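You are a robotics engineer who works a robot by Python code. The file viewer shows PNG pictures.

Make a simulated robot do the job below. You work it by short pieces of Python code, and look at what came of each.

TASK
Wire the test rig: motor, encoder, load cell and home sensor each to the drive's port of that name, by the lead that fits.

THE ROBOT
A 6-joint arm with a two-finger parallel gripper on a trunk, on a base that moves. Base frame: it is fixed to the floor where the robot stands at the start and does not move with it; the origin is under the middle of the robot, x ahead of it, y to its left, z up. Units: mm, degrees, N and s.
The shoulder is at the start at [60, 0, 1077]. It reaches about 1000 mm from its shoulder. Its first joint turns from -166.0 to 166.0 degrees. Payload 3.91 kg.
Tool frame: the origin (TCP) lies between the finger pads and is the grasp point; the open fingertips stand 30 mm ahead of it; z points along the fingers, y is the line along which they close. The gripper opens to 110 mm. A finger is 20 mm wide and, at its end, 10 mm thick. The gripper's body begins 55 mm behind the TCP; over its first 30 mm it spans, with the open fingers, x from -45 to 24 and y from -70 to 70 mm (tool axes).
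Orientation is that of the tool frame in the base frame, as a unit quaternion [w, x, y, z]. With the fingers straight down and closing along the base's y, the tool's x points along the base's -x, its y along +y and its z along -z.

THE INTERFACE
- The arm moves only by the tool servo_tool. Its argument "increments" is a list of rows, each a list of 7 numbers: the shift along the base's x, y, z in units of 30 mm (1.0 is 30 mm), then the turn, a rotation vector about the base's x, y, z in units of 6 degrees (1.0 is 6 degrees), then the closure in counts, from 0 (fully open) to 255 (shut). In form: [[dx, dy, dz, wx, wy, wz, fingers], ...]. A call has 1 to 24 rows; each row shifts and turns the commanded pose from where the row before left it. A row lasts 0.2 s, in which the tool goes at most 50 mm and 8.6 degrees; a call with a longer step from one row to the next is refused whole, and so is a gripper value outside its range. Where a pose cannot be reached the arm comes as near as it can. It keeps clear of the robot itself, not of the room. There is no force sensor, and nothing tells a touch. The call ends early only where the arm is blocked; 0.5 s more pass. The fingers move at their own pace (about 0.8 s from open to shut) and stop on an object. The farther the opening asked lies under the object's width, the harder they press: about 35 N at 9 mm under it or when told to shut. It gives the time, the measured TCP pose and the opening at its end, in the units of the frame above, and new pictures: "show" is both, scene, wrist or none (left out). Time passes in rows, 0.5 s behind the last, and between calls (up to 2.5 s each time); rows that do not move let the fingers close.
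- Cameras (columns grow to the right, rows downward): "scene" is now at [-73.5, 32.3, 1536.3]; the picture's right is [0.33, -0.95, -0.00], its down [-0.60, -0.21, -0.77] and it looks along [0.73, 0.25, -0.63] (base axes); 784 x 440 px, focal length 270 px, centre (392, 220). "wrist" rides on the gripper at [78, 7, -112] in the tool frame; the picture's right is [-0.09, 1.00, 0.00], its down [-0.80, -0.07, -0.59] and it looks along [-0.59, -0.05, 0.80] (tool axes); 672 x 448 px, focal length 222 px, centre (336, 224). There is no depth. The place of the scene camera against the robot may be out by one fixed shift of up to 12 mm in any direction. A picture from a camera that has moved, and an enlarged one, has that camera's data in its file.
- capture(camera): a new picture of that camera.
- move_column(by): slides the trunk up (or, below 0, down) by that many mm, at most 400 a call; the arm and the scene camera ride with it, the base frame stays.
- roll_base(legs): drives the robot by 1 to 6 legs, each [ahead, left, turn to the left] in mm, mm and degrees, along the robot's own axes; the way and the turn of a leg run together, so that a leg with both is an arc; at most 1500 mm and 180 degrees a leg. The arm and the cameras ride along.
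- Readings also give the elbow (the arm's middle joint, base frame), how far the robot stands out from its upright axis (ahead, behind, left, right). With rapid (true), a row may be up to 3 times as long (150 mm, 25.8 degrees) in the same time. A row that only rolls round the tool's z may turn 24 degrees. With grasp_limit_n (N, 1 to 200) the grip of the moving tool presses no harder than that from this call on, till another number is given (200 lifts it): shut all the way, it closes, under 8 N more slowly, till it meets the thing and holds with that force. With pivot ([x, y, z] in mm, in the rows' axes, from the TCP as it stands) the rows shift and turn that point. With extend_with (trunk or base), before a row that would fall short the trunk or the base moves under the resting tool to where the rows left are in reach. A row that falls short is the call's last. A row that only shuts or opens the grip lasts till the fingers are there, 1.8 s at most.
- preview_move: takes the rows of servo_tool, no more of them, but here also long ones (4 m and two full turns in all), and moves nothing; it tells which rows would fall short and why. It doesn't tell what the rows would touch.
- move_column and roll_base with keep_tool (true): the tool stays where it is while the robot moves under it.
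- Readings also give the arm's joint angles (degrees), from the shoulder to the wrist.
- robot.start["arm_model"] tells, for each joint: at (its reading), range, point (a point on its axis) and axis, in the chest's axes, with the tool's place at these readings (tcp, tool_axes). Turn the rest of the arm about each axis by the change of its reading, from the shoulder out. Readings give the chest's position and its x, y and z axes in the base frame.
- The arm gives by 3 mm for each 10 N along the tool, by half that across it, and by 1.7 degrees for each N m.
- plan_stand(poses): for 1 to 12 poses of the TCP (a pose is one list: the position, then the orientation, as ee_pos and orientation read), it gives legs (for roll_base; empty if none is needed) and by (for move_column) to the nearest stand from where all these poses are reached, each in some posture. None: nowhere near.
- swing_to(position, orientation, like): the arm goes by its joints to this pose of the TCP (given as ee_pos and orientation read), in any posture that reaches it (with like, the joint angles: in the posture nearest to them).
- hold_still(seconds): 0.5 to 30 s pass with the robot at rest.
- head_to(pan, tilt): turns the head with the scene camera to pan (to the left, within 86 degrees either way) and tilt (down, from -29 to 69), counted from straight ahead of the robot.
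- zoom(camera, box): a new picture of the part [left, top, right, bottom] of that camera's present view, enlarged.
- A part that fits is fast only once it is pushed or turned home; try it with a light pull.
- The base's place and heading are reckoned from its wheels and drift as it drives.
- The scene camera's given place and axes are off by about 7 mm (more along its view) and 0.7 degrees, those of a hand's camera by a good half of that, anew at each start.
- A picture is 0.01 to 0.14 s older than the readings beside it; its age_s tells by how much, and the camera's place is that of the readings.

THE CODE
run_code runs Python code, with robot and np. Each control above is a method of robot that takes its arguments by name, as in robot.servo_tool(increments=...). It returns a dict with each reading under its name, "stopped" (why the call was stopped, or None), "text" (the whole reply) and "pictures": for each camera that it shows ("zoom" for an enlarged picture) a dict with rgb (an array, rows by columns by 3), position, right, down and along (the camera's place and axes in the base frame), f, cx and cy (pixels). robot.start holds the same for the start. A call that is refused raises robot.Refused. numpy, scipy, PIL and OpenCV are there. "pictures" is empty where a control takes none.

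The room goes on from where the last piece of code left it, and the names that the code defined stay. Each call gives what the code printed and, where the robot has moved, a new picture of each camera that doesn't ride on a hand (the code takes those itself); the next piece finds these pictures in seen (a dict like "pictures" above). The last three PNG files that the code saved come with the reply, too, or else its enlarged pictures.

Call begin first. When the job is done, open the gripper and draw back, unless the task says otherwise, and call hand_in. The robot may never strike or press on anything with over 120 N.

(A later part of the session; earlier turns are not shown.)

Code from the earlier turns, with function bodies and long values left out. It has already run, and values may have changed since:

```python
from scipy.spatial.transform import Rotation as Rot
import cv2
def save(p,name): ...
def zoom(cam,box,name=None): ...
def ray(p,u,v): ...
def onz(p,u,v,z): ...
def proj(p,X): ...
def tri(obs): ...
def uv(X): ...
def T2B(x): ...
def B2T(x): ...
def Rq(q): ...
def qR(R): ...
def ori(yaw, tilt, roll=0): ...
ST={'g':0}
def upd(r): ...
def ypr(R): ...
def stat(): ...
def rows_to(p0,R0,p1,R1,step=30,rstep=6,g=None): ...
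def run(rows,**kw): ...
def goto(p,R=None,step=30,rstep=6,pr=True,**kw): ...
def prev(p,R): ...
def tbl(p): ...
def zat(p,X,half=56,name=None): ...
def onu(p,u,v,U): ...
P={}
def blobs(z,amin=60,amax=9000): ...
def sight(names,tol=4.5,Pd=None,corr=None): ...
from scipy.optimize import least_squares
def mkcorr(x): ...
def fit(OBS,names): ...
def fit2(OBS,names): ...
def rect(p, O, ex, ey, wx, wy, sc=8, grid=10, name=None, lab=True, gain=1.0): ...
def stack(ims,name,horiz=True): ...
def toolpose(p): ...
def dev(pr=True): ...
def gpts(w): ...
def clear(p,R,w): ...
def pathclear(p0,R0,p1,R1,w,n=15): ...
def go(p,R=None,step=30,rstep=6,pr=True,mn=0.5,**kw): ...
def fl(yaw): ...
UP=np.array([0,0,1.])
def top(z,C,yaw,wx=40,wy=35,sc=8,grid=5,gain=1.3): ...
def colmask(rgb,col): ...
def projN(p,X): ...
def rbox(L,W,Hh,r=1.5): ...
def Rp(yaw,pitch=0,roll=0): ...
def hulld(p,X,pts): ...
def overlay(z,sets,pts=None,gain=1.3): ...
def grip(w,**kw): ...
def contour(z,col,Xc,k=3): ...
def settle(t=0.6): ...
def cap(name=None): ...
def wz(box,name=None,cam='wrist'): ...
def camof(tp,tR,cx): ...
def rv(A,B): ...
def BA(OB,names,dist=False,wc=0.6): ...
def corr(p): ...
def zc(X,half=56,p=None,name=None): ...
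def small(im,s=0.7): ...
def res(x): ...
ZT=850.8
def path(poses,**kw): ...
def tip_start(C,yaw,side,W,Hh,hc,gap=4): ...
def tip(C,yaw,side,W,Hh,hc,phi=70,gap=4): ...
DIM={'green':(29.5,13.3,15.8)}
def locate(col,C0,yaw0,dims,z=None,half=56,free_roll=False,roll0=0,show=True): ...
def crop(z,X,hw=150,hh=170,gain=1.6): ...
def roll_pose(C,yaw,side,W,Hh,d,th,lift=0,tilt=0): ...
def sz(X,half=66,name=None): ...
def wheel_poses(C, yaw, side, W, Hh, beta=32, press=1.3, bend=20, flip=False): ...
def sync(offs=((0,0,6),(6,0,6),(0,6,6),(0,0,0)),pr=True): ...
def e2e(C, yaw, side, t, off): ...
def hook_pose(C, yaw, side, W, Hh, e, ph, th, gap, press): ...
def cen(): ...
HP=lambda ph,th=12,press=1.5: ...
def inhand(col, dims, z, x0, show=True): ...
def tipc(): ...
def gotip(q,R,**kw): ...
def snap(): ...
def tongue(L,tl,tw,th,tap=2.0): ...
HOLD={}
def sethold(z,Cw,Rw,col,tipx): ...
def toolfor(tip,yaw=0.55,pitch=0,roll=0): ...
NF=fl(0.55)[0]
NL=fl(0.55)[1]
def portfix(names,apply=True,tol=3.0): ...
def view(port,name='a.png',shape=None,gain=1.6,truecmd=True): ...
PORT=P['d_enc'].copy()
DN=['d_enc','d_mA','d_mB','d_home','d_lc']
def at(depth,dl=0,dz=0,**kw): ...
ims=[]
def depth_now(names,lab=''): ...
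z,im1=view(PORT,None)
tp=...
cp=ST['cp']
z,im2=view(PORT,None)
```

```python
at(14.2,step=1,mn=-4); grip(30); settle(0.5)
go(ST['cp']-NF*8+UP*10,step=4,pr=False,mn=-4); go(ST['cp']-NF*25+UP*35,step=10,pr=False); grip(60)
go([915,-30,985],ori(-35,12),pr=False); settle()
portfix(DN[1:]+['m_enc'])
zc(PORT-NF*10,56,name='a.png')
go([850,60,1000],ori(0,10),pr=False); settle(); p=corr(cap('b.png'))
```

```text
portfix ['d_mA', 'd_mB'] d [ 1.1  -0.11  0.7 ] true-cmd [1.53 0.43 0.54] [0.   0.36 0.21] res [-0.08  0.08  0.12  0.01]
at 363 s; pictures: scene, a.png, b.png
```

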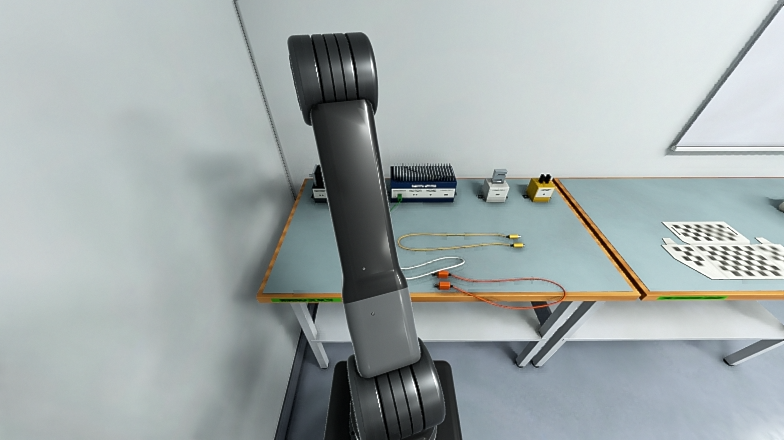

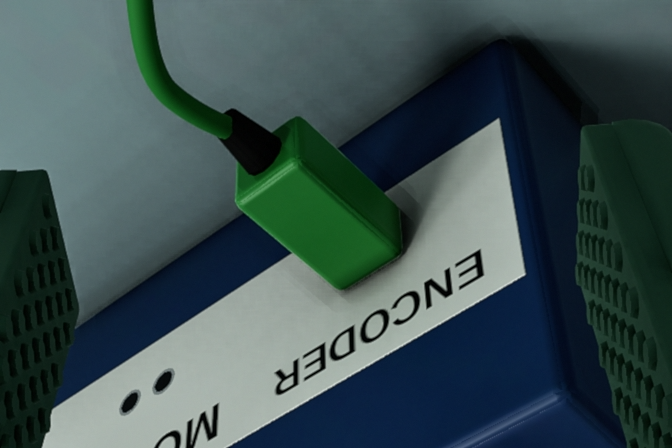

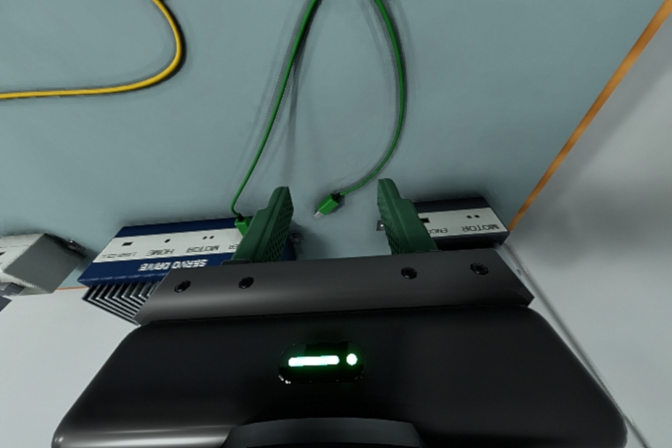

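```python
GA=onz(p,328,205,858); print(GA)
grip(44)
go([GA[0]-8,GA[1]+8,925],ori(-45,3),pr=False); sync(); settle()
z=zc(GA); GA,ya,im=locate('green',GA,-50,DIM['green'],z=z); im.save('a.png')
for ph in (0,57):
    pa,Ra=hook_pose(GA,ya,-1,13.3,15.8,4.5,ph,15,21,1.5); print(pathclear(pa,Ra,pa,Ra,21,1),prev(pa,Ra))
```

```text
[963.16  44.7  858.  ]
sync [-0.1  -0.49 -1.06] [0.56 0.29 0.51] [ 0.04 -0.18  0.1 ]
green at [961.23  44.92] 858.7 yaw -46.8 roll 0.0 med 0.69
{'motor:b': -16.2, 'table:f': 7.1, 'mbase:b': 8.9} every row is in reach
{'motor:b': -5.7, 'table:f': 3.7, 'mbase:b': 19.3} every row is in reach
at 369 s; pictures: scene, a.png
```

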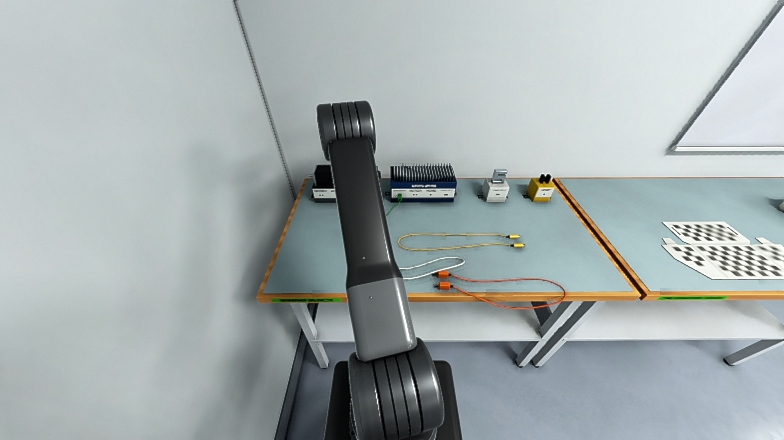

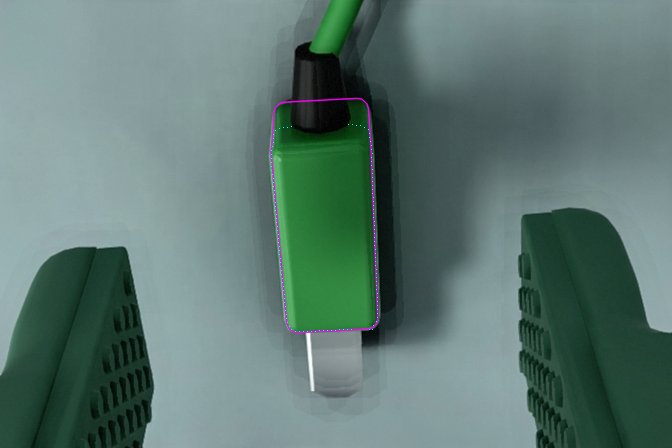

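```python
def relocate(C,yaw,C2,yaw2,W,lift=10,tilt=0,wopen=None):
    wopen=W+17 if wopen is None else wopen
    h=ZT+3+10*np.sin(np.radians(abs(tilt)))
    grip(wopen); gotip([C[0],C[1],h+22],ori(yaw,tilt),pr=False); gotip([C[0],C[1],h],ori(yaw,tilt),step=6,pr=False)
    grip(0,grasp_limit_n=20); settle(0.5); print('held',ST['w'])
    gotip([C[0],C[1],h+lift],ori(yaw,tilt),step=5,pr=False)
    gotip([C2[0],C2[1],h+lift],ori(yaw2,tilt),step=12,rstep=4,pr=False); gotip([C2[0],C2[1],h+0.3],ori(yaw2,tilt),step=4,pr=False)
    grip(W+25); settle(0.5); gotip([C2[0],C2[1],ZT+35],ori(yaw2,0),step=12,pr=False); grip(44)
relocate(GA,ya,[890,65],-45,13.3); sync(); settle()
GA,ya,im=locate('green',[890,65,858],-47,DIM['green']); im.save('a.png')
for ph in (0,57):
    pa,Ra=hook_pose(GA,ya,-1,13.3,15.8,4.5,ph,15,21,1.5); print(pathclear(pa,Ra,pa,Ra,21,1),prev(pa,Ra))
cap('b.png');
```

```text
held 12.9
sync [ 0.15 -0.32  0.85] [0.11 0.45 0.41] [0.09 0.12 0.07]
green at [890.91  66.07] 858.7 yaw -47.3 roll 0.0 med 0.72
{'table:f': 7.1, 'mbase:b': 26.7, 'motor:b': 29.3} every row is in reach
{'table:f': 3.7, 'mbase:b': 37.2, 'motor:b': 37.7} every row is in reach
at 385 s; pictures: scene, a.png, b.png
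```

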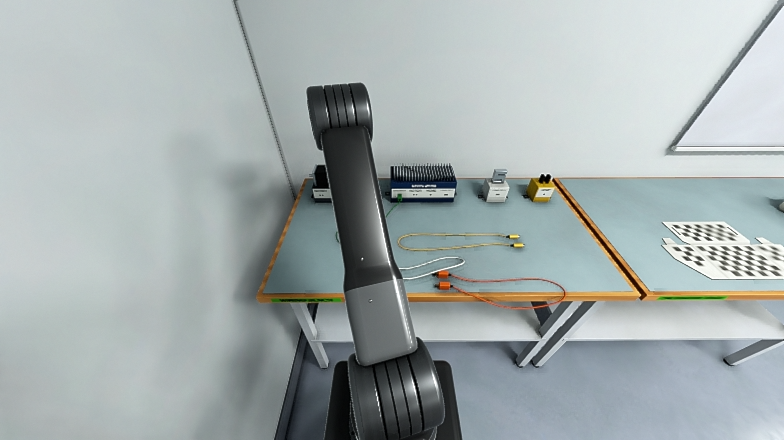

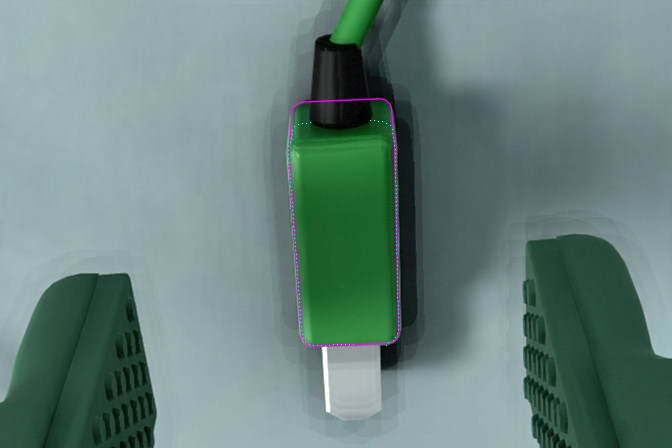

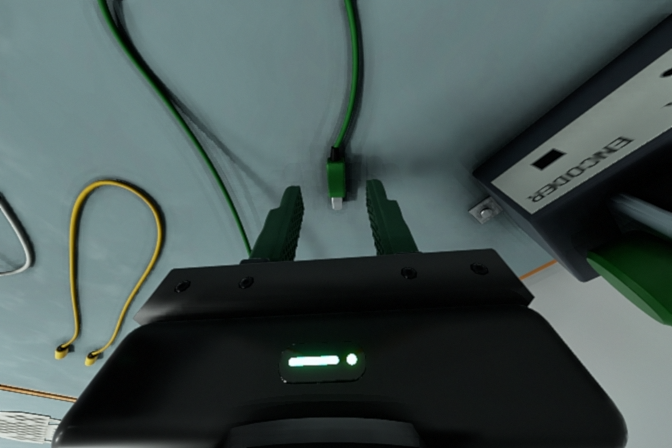

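```python
grip(20.8); gap=ST['w']; print(gap); f,l=fl(ya)
HP=lambda ph,th,press=1.5: hook_pose(GA,ya,-1,13.3,15.8,5.0,ph,th,gap,press)
pa,Ra=HP(0,12); X=GA-l*5-f*6
go(pa+UP*18,Ra,pr=False); go(pa+UP*4,step=4,pr=False); settle()
ims=[]
def snap(X,hw=170,hh=170): ims.append(crop(zc(X,56),X,hw,hh,1.8))
go(pa,step=1); snap(X)
for a0,a1,t0,t1 in [(0,16,12,14),(16,30,14,17),(30,38,17,19)]:
    path([HP(a,t) for a,t in zip(np.linspace(a0,a1,6)[1:],np.linspace(t0,t1,6)[1:])]); snap(X); print(a1,ST['p']-ST['cp'],ST['w'])
stack(ims,'a.png');
```

```text
21.0
t 390.4 p [900.33  76.57 893.8 ] ytr [-47.68   0.46 -11.71] w 21.0 j [-17.5, 66.4, 0.0, 49.9, -5.4, 74.1, 67.3] stop None
  clear {'table:f': 8.7, 'mbase:b': 29.4, 'motor:b': 33.0}
16 [-1.54  0.03 -0.33] 21.0
30 [0.02 1.5  0.4 ] 21.0
38 [-0.2   0.18 -0.38] 21.0
at 394 s; pictures: scene, a.png
```

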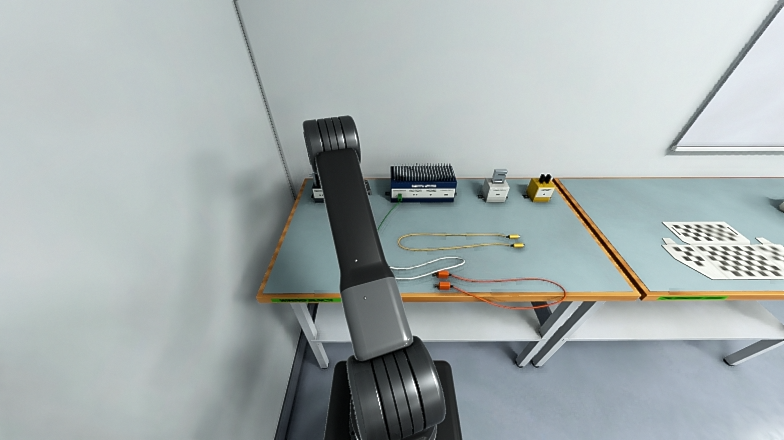

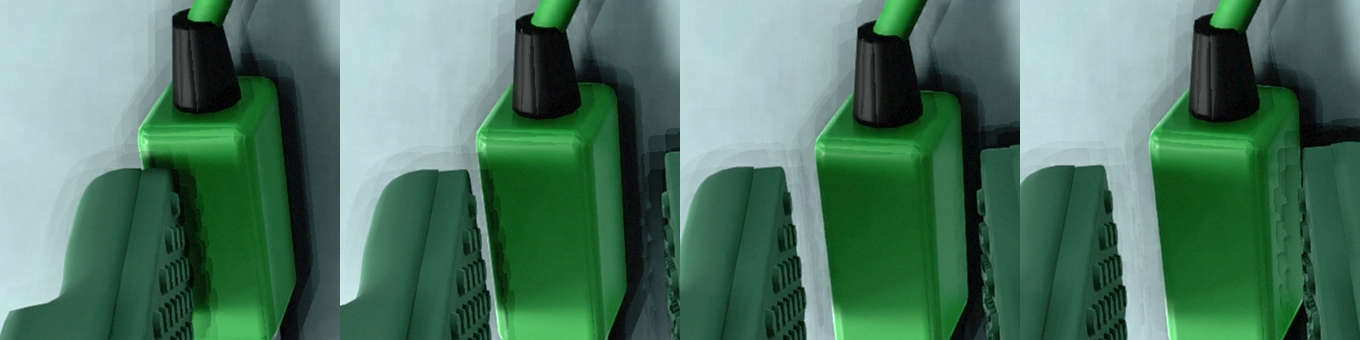

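```python
def touchdown(pa,X,n0=3.0,n1=-3.5,st=0.8):
    # lowers past pa; returns offset at which the picture stops following
    go(pa+UP*n0,step=2,pr=False,mn=-3); settle(0.5)
    p=corr(cap()); u,v=proj(p,X); box=[u-56,v-37.33,u+56,v+37.33]
    z0=wz(box); g0=cv2.cvtColor(z0['rgb'],cv2.COLOR_RGB2GRAY).astype(np.float32); z0c=corr(z0)
    a,b=proj(z0c,X).astype(int); T=g0[b-45:b+45,a-55:a+55]; k=(proj(z0c,X+UP)-proj(z0c,X))[1]
    out=[]
    for o in np.arange(n0-st,n1-0.01,-st):
        go(pa+UP*o,step=1,pr=False,mn=-3); g=cv2.cvtColor(wz(box)['rgb'],cv2.COLOR_RGB2GRAY).astype(np.float32)
        m=cv2.matchTemplate(g[b-85:b+85,a-85:a+85],T,cv2.TM_CCOEFF_NORMED); m=cv2.resize(m,None,fx=4,fy=4,interpolation=cv2.INTER_CUBIC); _,_,_,(x_,y_)=cv2.minMaxLoc(m)
        dy=(y_+.5)/4-.5-40; act=n0-dy/k; out.append((o,act))
        if act-o>1.5 and len(out)>2: break
    print('touch',np.round(out,1).tolist()); return out
go(ST['cp']+UP*18+l*2,step=4,pr=False); grip(44)
gotip([GA[0],GA[1],ZT+28],ori(ya,0),pr=False); settle()
GA,ya,im=locate('green',GA,ya,DIM['green']); grip(20.8); gap=ST['w']; f,l=fl(ya)
HP=lambda ph,th,press=1.5: hook_pose(GA,ya,-1,13.3,15.8,5.0,ph,th,gap,press)
pa,Ra=HP(0,12,0); X=GA-l*5-f*6
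go(pa+UP*18,Ra,pr=False)
out=touchdown(pa,GA-f*19+UP*2)
ims=[];snap(X); stack(ims,'a.png');
```

```text
green at [890.99  65.55] 858.7 yaw -49.1 roll 0.0 med 0.59
touch [[2.2, 2.7], [1.4, 2.8], [0.6, 2.4]]
at 405 s; pictures: scene, a.png
```

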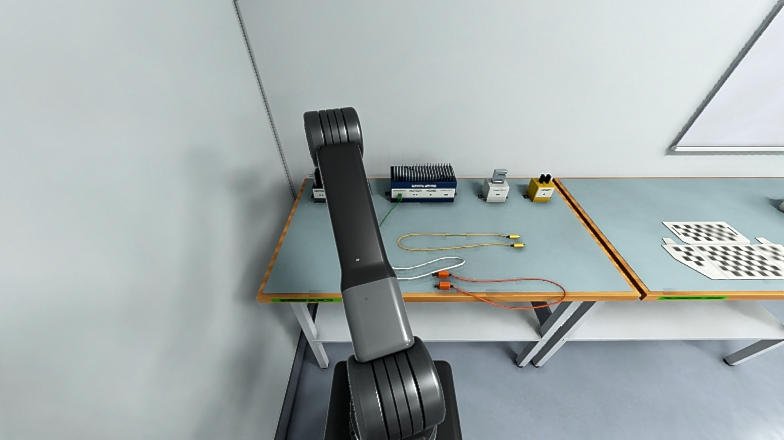

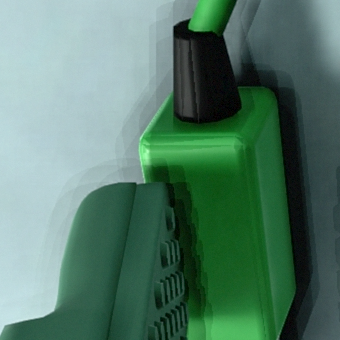

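```python
ims=[]
go(HP(0,12,3.0)[0],step=1,pr=False); snap(X); print(ST['p']-ST['cp'],dev(False)[0])
for a0,a1,t0,t1 in [(0,7,12,12),(7,16,12,13)]:
    path([HP(a,t,3.0) for a,t in zip(np.linspace(a0,a1,5)[1:],np.linspace(t0,t1,5)[1:])]); snap(X); print(a1,ST['p']-ST['cp'],dev(False)[0],ST['w'])
stack(ims,'a.png');
```

```text
[ 0.85 -1.19  2.64] [ 1.08 -0.59  1.35]
7 [ 1.87 -0.18  2.15] [1.57 0.13 1.99] 20.7
16 [-0.27 -0.71  1.86] [ 0.12 -0.28  2.37] 20.6
at 408 s; pictures: scene, a.png
```

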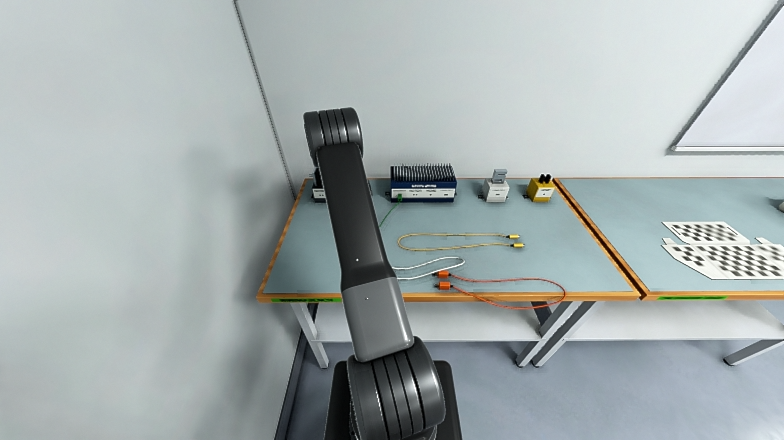

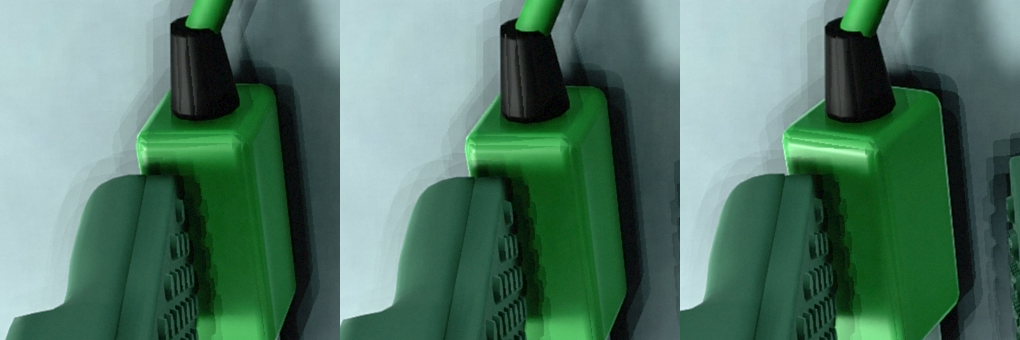

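```python
ims=[]; X=GA-l*8-f*6
for a0,a1,t0,t1,pr_ in [(16,28,13,16,2.6),(28,36,16,18,2.3),(36,43,18,18,2.0),(43,50,18,18,2.0)]:
    path([HP(a,t,pr_) for a,t in zip(np.linspace(a0,a1,5)[1:],np.linspace(t0,t1,5)[1:])]); snap(X); print(a1,ST['p']-ST['cp'],dev(False)[0],ST['w'])
stack(ims,'a.png');
```

```text
28 [ 0.02 -0.51  1.96] [ 0.08 -0.15  1.55] 20.8
36 [-0.92 -1.03 -0.21] [ 0.13  0.77 -0.53] 20.6
43 [-0.94  1.44  0.45] [-0.05  0.94  0.33] 20.6
50 [-0.01  0.76 -0.37] [ 1.29 -0.   -0.02] 20.6
at 413 s; pictures: scene, a.png
```

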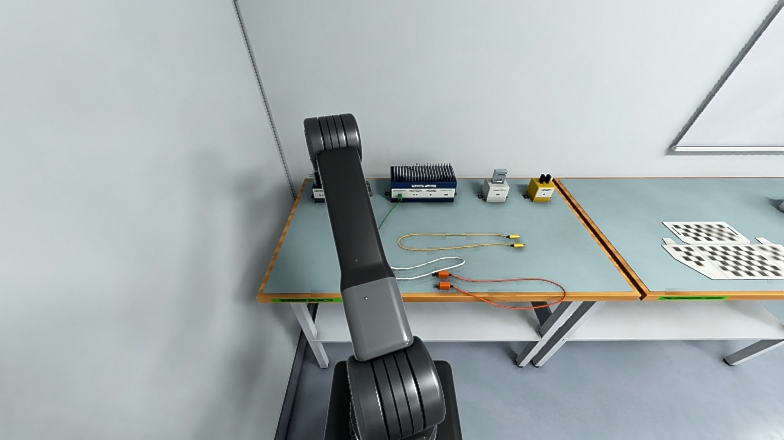

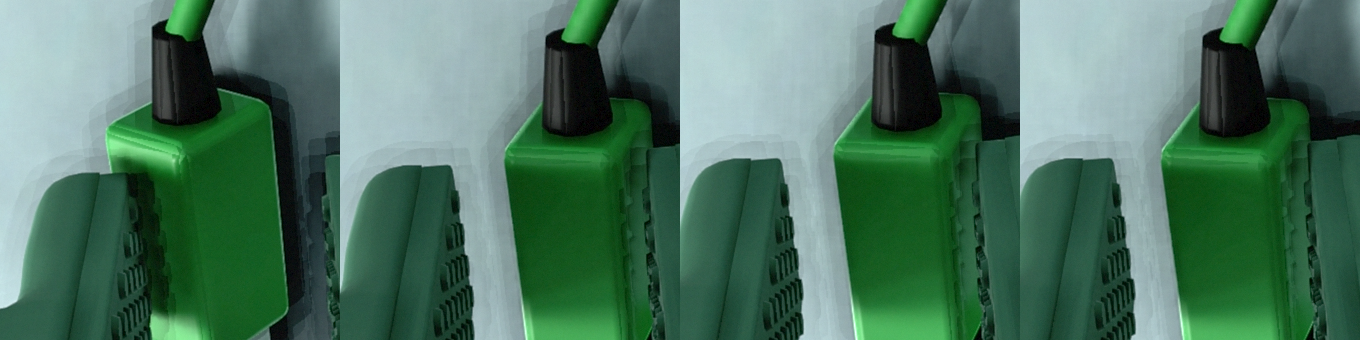

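```python
go(ST['cp']+UP*20+l*2,step=4,pr=False); grip(44)
gotip([GA[0]-3,GA[1]-3,ZT+28],ori(ya,0),pr=False); settle()
GA,ya,im=locate('green',GA-l*4,ya,DIM['green']); grip(18.8); gap=ST['w']; f,l=fl(ya); print(gap)
HP=lambda ph,th,press=1.5: hook_pose(GA,ya,-1,13.3,15.8,5.0,ph,th,gap,press)
pa,Ra=HP(0,22,2.6); X=GA-l*6-f*6
go(pa+UP*20,Ra,pr=False); go(pa+UP*5,step=4,pr=False); go(pa,step=1,pr=False)
ims=[]; snap(X); print(ST['p']-ST['cp'],dev(False)[0])
for a0,a1,t0,t1,pr_ in [(0,14,22,23,2.6),(14,25,23,24,2.3),(25,33,24,24,1.9)]:
    path([HP(a,t,pr_) for a,t in zip(np.linspace(a0,a1,5)[1:],np.linspace(t0,t1,5)[1:])]); snap(X); print(a1,ST['p']-ST['cp'],dev(False)[0],ST['w'])
stack(ims,'a.png');
```

```text
green at [890.38  62.35] 858.7 yaw -49.9 roll 0.0 med 0.63
19.0
[ 0.06 -0.09  1.54] [-0.59  0.    1.12]
14 [-1.57  0.5   1.36] [-0.12 -0.39 -0.1 ] 18.8
25 [-0.71 -1.31  2.12] [ 0.02 -0.71  0.56] 19.1
33 [-1.85 -1.29  0.48] [ 0.74 -1.06  0.53] 19.1
at 426 s; pictures: scene, a.png
```

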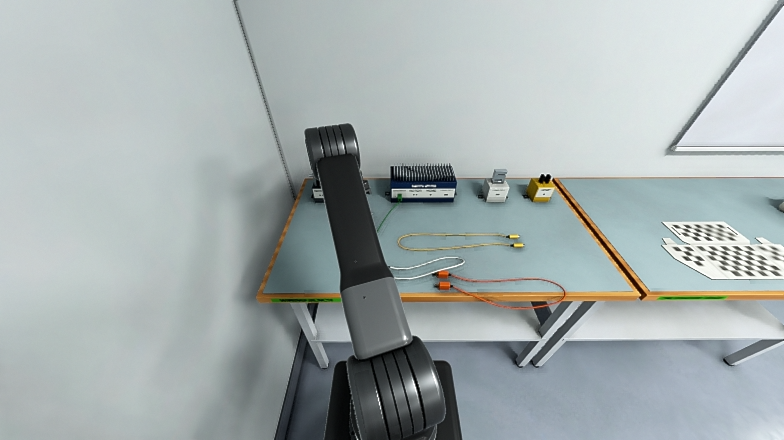

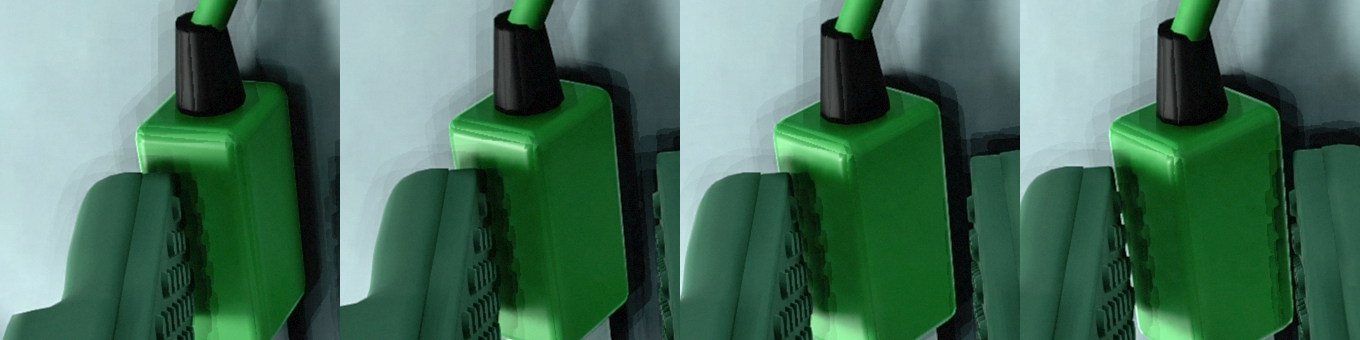

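```python
ims=[]; X=GA-l*9-f*6
for a0,a1,t0,t1,pr_ in [(33,39,24,24,1.9),(39,45,24,23,1.9)]:
    path([HP(a,t,pr_) for a,t in zip(np.linspace(a0,a1,4)[1:],np.linspace(t0,t1,4)[1:])]); snap(X); print(a1,ST['p']-ST['cp'],dev(False)[0],ST['w'])
stack(ims,'a.png');
```

```text
39 [-0.9  -0.63  0.93] [ 0.27 -0.7   0.98] 19.1
45 [1.32 0.25 2.09] [0.44 0.02 1.51] 19.1
at 428 s; pictures: scene, a.png
```

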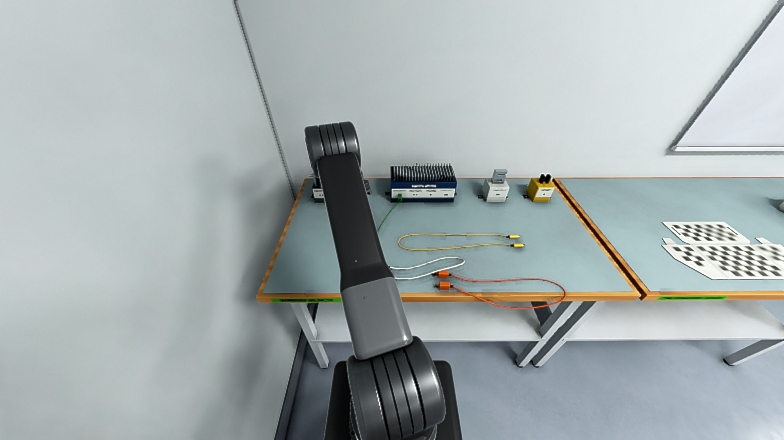

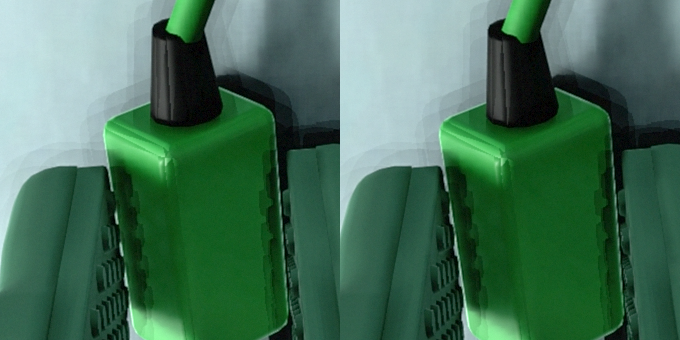

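```python
d=-l
ptrue=ST['cp']+UP*1.7; R0_=ST['cR'].copy()
cR_=ptrue+R0_@[0,-gap/2,30]; piv=cR_-d*6.3; piv[2]=ZT; print(cR_[2]-ZT)
def rock(a,press):
    Rr=Rot.from_rotvec(f*np.radians(a)).as_matrix(); return piv+Rr@(ptrue-piv)-UP*press, Rr@R0_
ims=[]; X=piv+d*3+UP*8-f*6
for a0,a1 in [(0,14),(14,26),(26,36)]:
    path([rock(a,1.8) for a in np.linspace(a0,a1,6)[1:]]); snap(X); print(a1,ST['p']-ST['cp'],dev(False)[0],ST['w'])
stack(ims,'a.png');
```

```text
14.507821048680285
14 [-0.54 -1.11  1.6 ] [ 0.88 -1.04  0.81] 19.2
26 [-0.88 -0.76  0.57] [ 0.5  -1.02  0.97] 19.2
36 [-0.47 -1.52  2.4 ] [-0.11 -1.08  1.07] 19.2
at 431 s; pictures: scene, a.png
```

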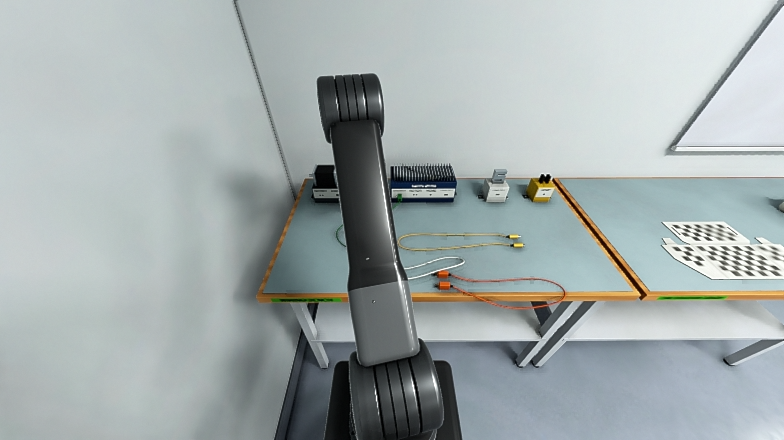

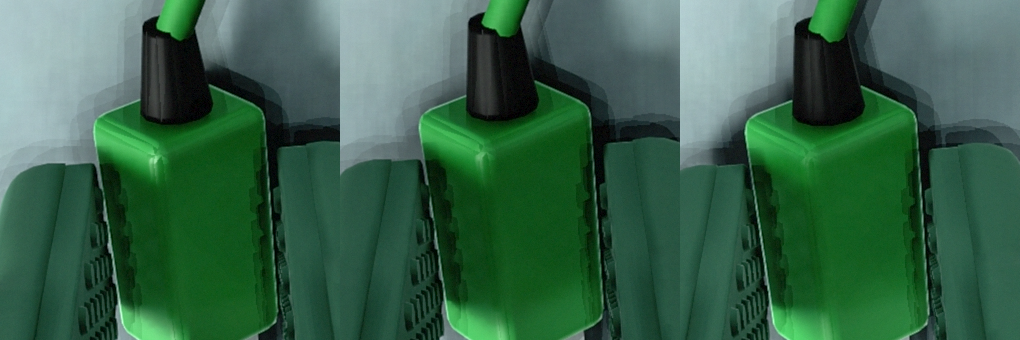

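```python
ims=[]; b,Rb=rock(36,1.8)
for dz,dd in [(1.5,1.5),(3,3),(4.3,4)]:
    go(b-UP*dz+d*dd,Rb,step=0.7,pr=False,mn=-2); settle(0.5); snap(X); print(dz,ST['p']-ST['cp'],dev(False)[0],ST['w'])
stack(ims,'a.png');
```

```text
1.5 [-1.05 -0.99  2.2 ] [ 0.32 -1.44  2.6 ] 19.2
3 [ 1.68 -0.11  3.4 ] [ 2.97 -0.72  3.45] 19.7
4.3 [ 0.43 -0.43  5.7 ] [ 0.47 -0.35  4.56] 19.9
at 436 s; pictures: scene, a.png
```

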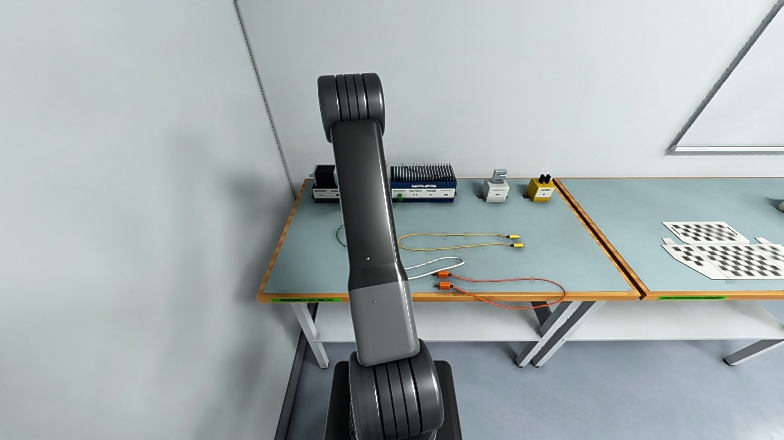

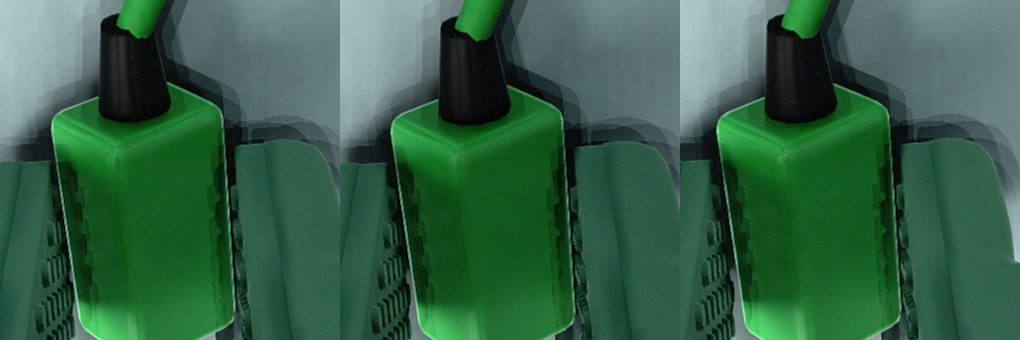

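```python
ims=[]
go(b-UP*3.3+d*4,Rb,step=0.7,pr=False,mn=-2)
grip(0,grasp_limit_n=2); settle(0.8); snap(X); print(ST['p']-ST['cp'],dev(False)[0],ST['w'])
go(b-UP*4.3+d*6,Rb,step=0.7,pr=False,mn=-2); settle(0.5); snap(X); print(ST['p']-ST['cp'],dev(False)[0],ST['w'])
stack(ims,'a.png');
```

```text
[-0.47 -0.12  4.7 ] [ 1.25 -0.66  2.68] 19.8
[1.5  1.08 4.8 ] [0.62 0.05 3.82] 19.7
at 439 s; pictures: scene, a.png
```

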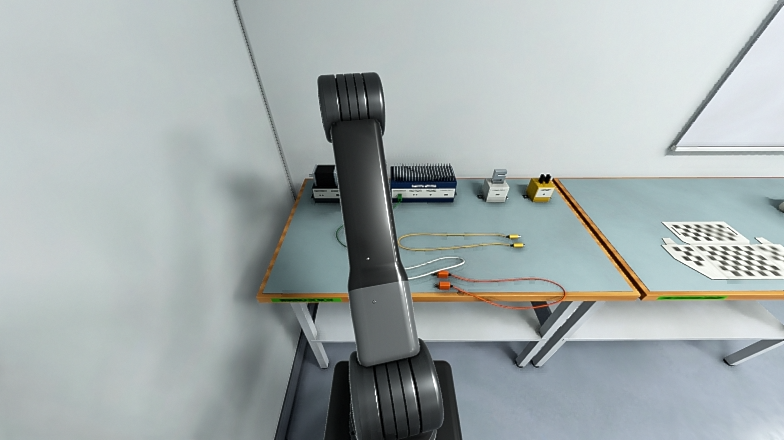

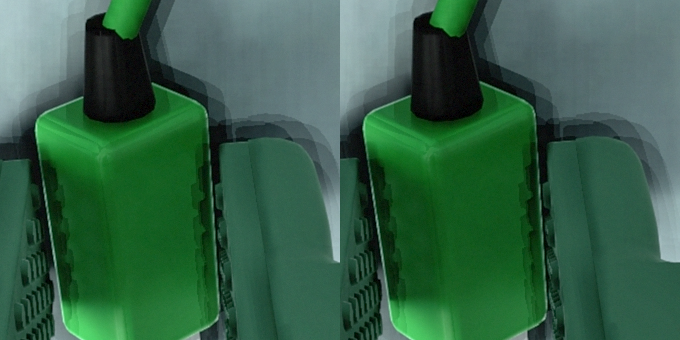

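```python
ims=[]
grip(20.7,grasp_limit_n=20); settle(0.5); snap(X); print(ST['p']-ST['cp'],dev(False)[0],ST['w'])
stack(ims,'a.png');
```

```text
[-0.46 -0.31  0.7 ] [-0.32 -0.67 -0.47] 20.7
at 441 s; pictures: scene, a.png
```

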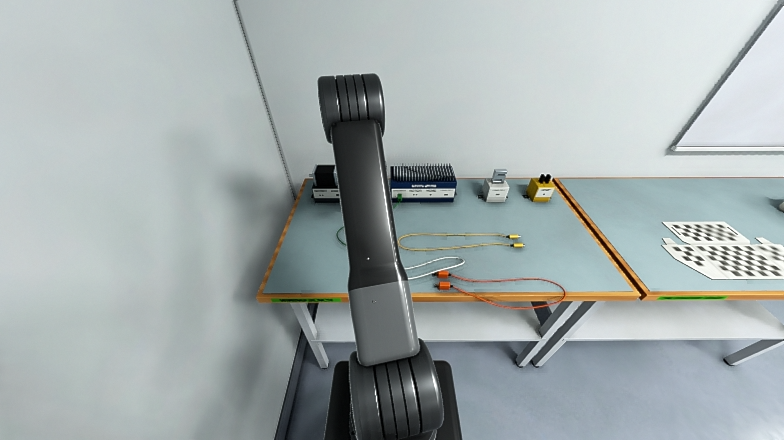

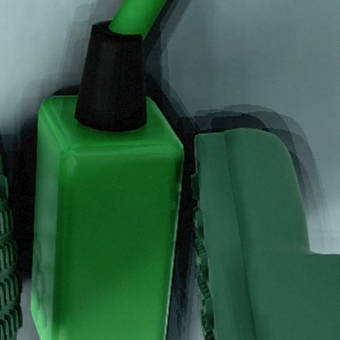

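```python
go(ST['cp']+UP*22,step=4,pr=False,mn=-2); grip(44)
gotip([piv[0],piv[1],ZT+28],ori(ya,0),pr=False); sync(); settle()
GA,ya,im=locate('green',[piv[0]+d[0]*5,piv[1]+d[1]*5,858],ya,DIM['green']); im.save('b.png'); grip(19.6); gap=ST['w']; f,l=fl(ya); print(gap)
HP=lambda ph,th,press=1.5: hook_pose(GA,ya,-1,13.3,15.8,5.0,ph,th,gap,press)
pa,Ra=HP(0,18,2.6); X=GA-l*6-f*6
go(pa+UP*20,Ra,pr=False); go(pa+UP*5,step=4,pr=False); go(pa,step=1,pr=False)
ims=[]; snap(X); print(ST['p']-ST['cp'],dev(False)[0])
n=10
path([HP(a,t,q) for a,t,q in zip(np.linspace(0,44,n+1)[1:],np.linspace(18,20,n+1)[1:],np.interp(np.arange(1,n+1),[0,4,n],[2.6,2.4,1.5]))]); X=GA-l*9-f*6; snap(X); print(ST['p']-ST['cp'],dev(False)[0],ST['w'])
stack(ims,'a.png');
```

```text
sync [-0.35  0.13 -0.69] [0.7  0.51 0.27] [ 0.01 -0.3  -0.29]
green at [875.04  48.9 ] 858.7 yaw -59.1 roll 0.0 med 0.64
20.0
[-1.2  -1.21  2.06] [ 0.54 -0.61  1.6 ]
[-0.11 -1.28  0.99] [-1.11 -1.33  0.67] 19.8
at 456 s; pictures: scene, b.png, a.png
```

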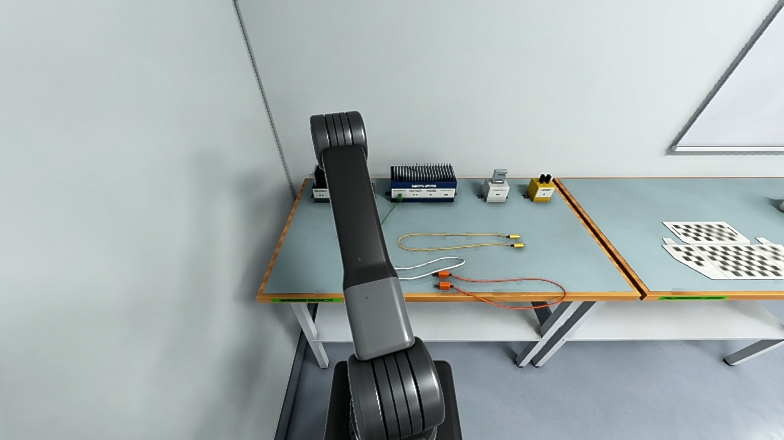

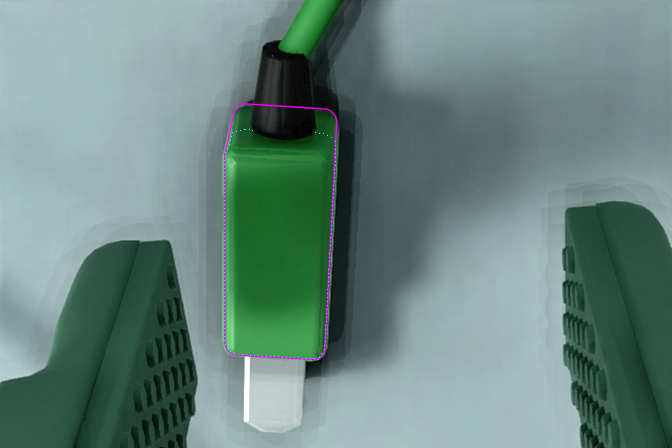

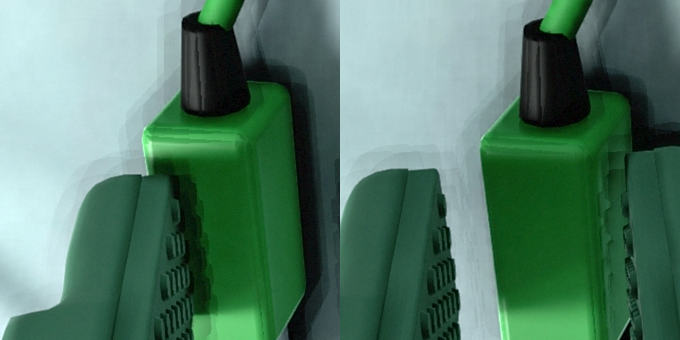

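```python
go(ST['cp']+UP*22+l*2,step=4,pr=False,mn=-2); grip(110)
go([800,60,1060],ori(0,-12),pr=False); settle(); p=corr(cap('a.png'))
im=rect(p,[780,30,ZT+3],[0,-1,0],[1,0,0],330,230,sc=1.9,grid=50,gain=1.2); im.save('b.png')
```

```text
at 462 s; pictures: scene, a.png, b.png
```

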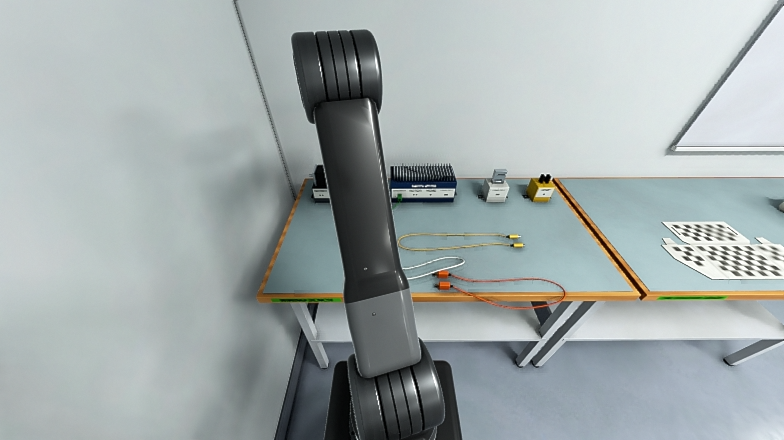

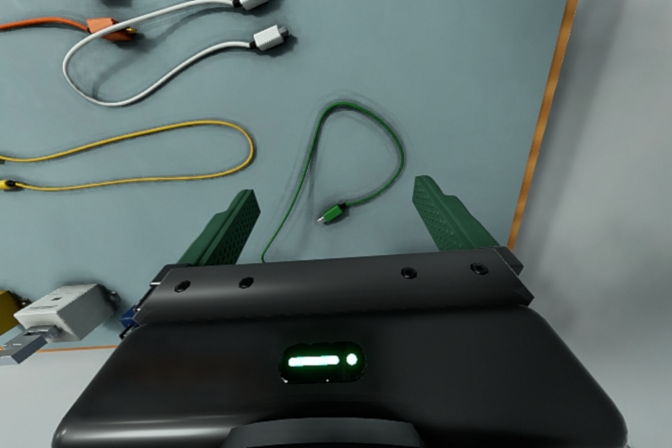

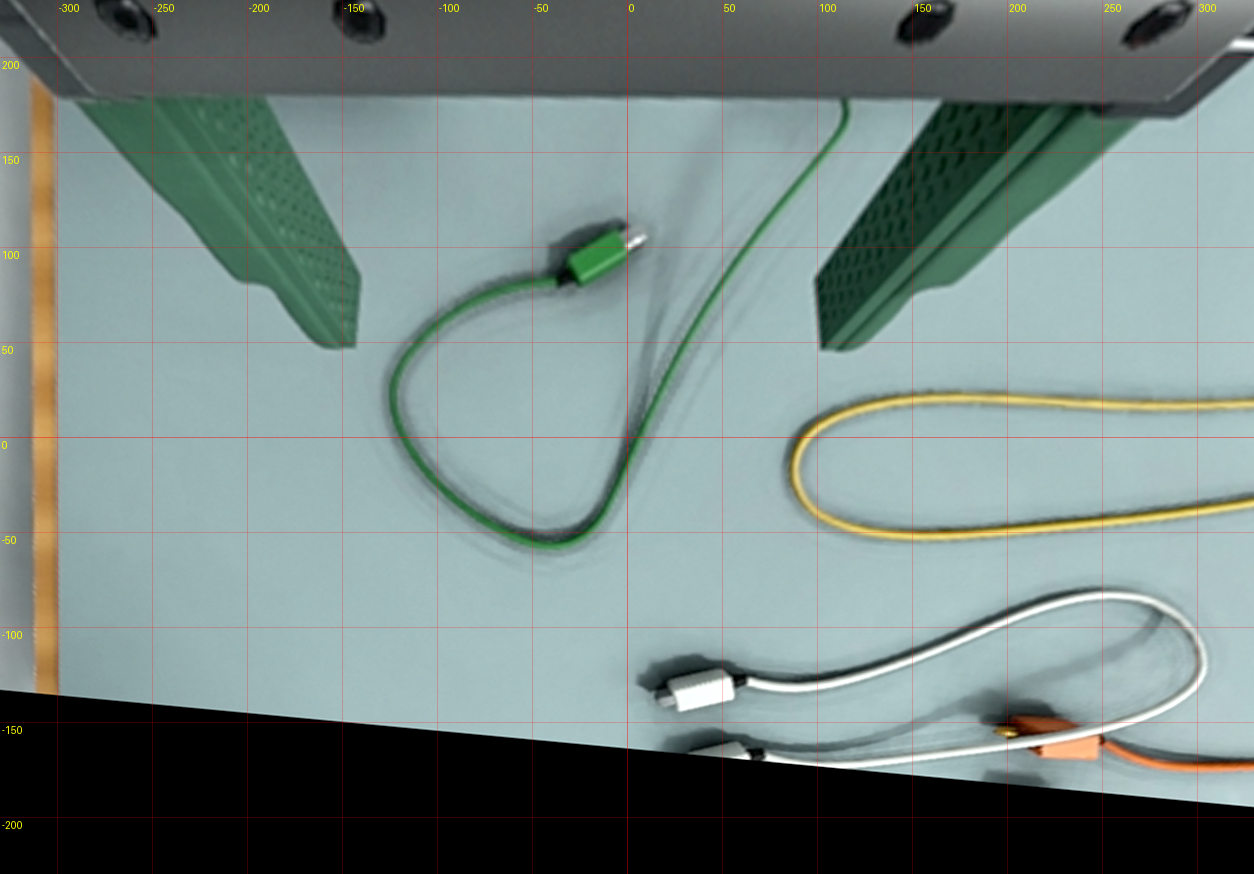

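```python
_gp=gpts
def gpts(w):
    G,nf=_gp(w); a=np.linspace(0,2*np.pi,10,endpoint=False)
    W=np.concatenate([np.column_stack([52*np.cos(a),52*np.sin(a),np.full(10,z)]) for z in (-175,-205,-235,-255)])
    return np.concatenate([G,W]),nf
GA=onz(p,334,213,858); grip(44)
gotip([GA[0],GA[1],ZT+30],ori(-58,0),pr=False); settle()
GA,ya,im=locate('green',GA,-60,DIM['green'])
relocate(GA,ya,[865,130],-5,13.3); sync(); settle()
GA,ya,im1=locate('green',[865,130,858],-15,DIM['green'])
gotip([GA[0],GA[1],ZT+35],ori(ya+90,10),pr=False); settle()
c2,y2,im2=locate('green',GA,ya,DIM['green']); stack([im1,im2],'a.png')
for t in (-47,43):
    pa,Ra=e2e(GA,ya,-1,t,7.2); print(t,prev(pa,Ra),pathclear(pa,Ra,pa,Ra,37,1))
```

```text
green at [872.83  46.32] 858.7 yaw -59.6 roll 0.0 med 0.42
held 13.0
sync [-0.09 -0.38  0.95] [0.37 0.26 0.63] [ 0.19  0.22 -0.16]
green at [865.39 130.22] 858.7 yaw -6.7 roll 0.0 med 0.75
green at [864.97 129.18] 858.7 yaw -6.6 roll 0.0 med 0.73
-47 every row is in reach {'table:f': 6.3, 'mbase:b': 7.2, 'motor:b': 15.4}
43 every row is in reach {'table:f': 7.1, 'table:b': 37.2, 'drive:b': 46.2}
at 489 s; pictures: scene, a.png
```

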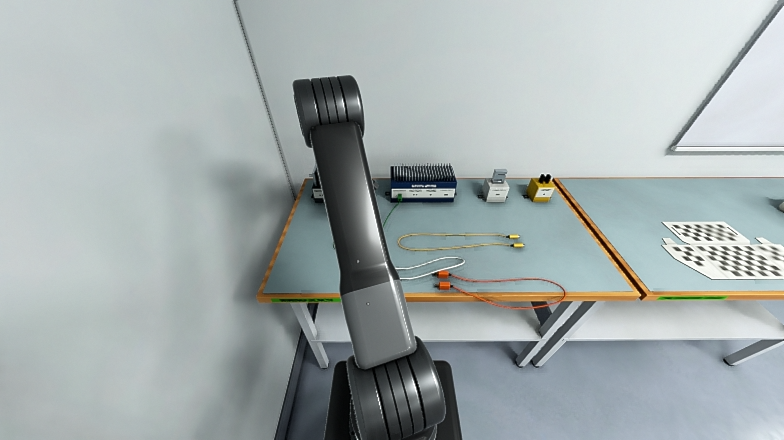

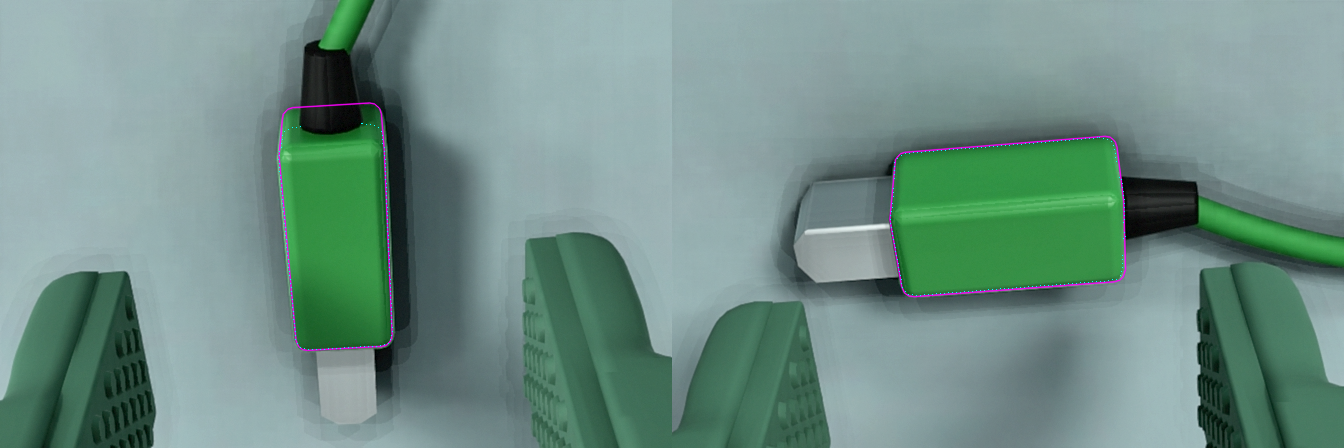

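```python
f,l=fl(ya); GA=GA+f*((c2-GA)@f)+l*((c2-GA)@l)*0.3
grip(38)
pa,Ra=e2e(GA,ya,-1,-47,7.1)
go(pa-Ra[:,2]*25+UP*5,Ra,rstep=5,pr=False); go(pa-Ra[:,2]*6,step=6,pr=False); go(pa,step=2,pr=False); settle()
def snap2(X): ims.append(crop(zc(X,70),X,230,150,1.8))
ims=[]; snap2(GA)
grip(0,grasp_limit_n=15); settle(0.6); stat(); snap2(GA)
go(pa+UP*6,step=2,pr=False); snap2(GA+UP*6)
stack(ims,'a.png');
```

```text
t 497.4 p [867.44 157.94 883.1 ] ytr [ 83.48 -47.09  -0.06] w 28.9 j [-33.3, 76.7, 0.0, 44.7, -34.2, 92.6, -40.7] stop None
at 498 s; pictures: scene, a.png
```

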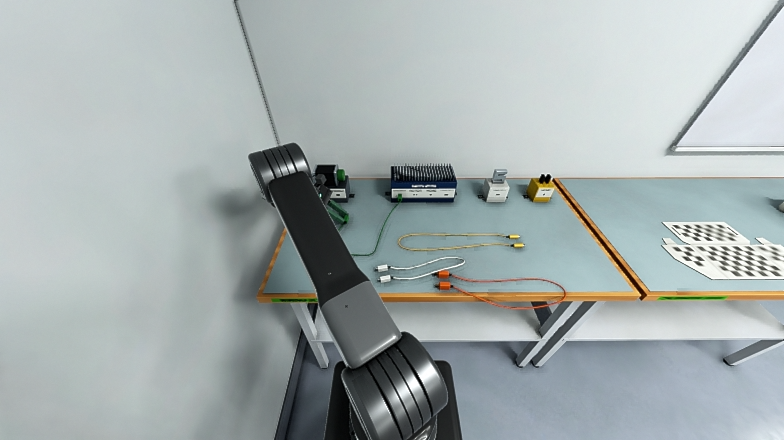

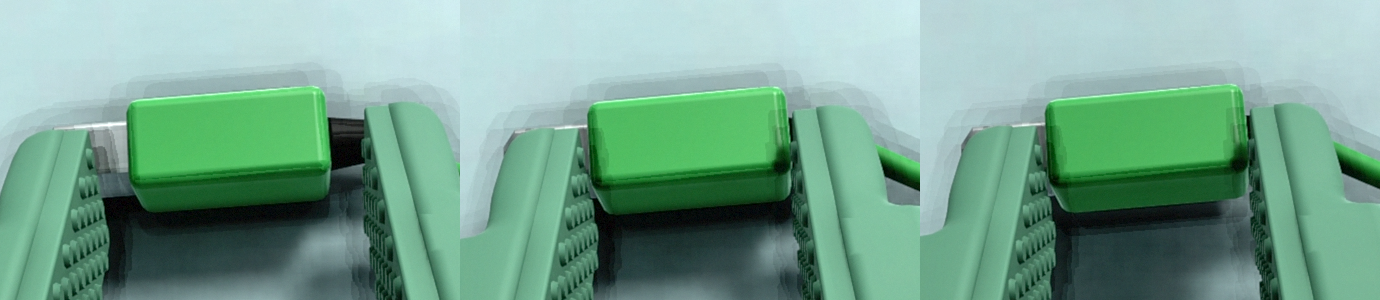

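```python
C1=GA+UP*8
path([e2e(C1-l*10*min(k,1)+UP*65*k/1.28,ya,-1,-47+90*k,7.1) for k in np.linspace(0,1.28,24)]); stat()
settle(4)
C2=GA-l*10; C2[2]=ZT+6.65
path([e2e(C2+UP*(70-62*k),ya,-1,68-25*min(1,k*1.5),7.1) for k in np.linspace(0,1,9)])
go(*e2e(C2-UP*1.2,ya,-1,43,7.1),step=1.5); print(ST['p']-ST['cp'],dev(False)[0]); settle(3)
ims=[]; snap2(C2); cap('b.png')
grip(36); settle(1.0); print(ST['p']-ST['cp'],dev(False)[0]); snap2(C2)
stack(ims,'a.png');
```

```text
t 504.4 p [859.42  85.24 943.8 ] ytr [83.09 68.13 -0.16] w 28.9 j [4.6, 61.2, 0.0, 65.7, 73.8, 75.0, -124.5] stop None
t 512.0 p [860.73  95.46 884.6 ] ytr [83.24 43.22 -0.32] w 28.9 j [-3.3, 60.5, 0.0, 66.3, 52.9, 57.5, -111.5] stop None
  clear {'table:f': 4.6, 'table:b': 34.7, 'drive:b': 44.3}
[-0.22  0.59  1.22] [ 1.43 -0.35  1.07]
[ 1.07  0.47 -0.48] [ 0.15 -0.84 -0.64]
at 517 s; pictures: scene, b.png, a.png
```

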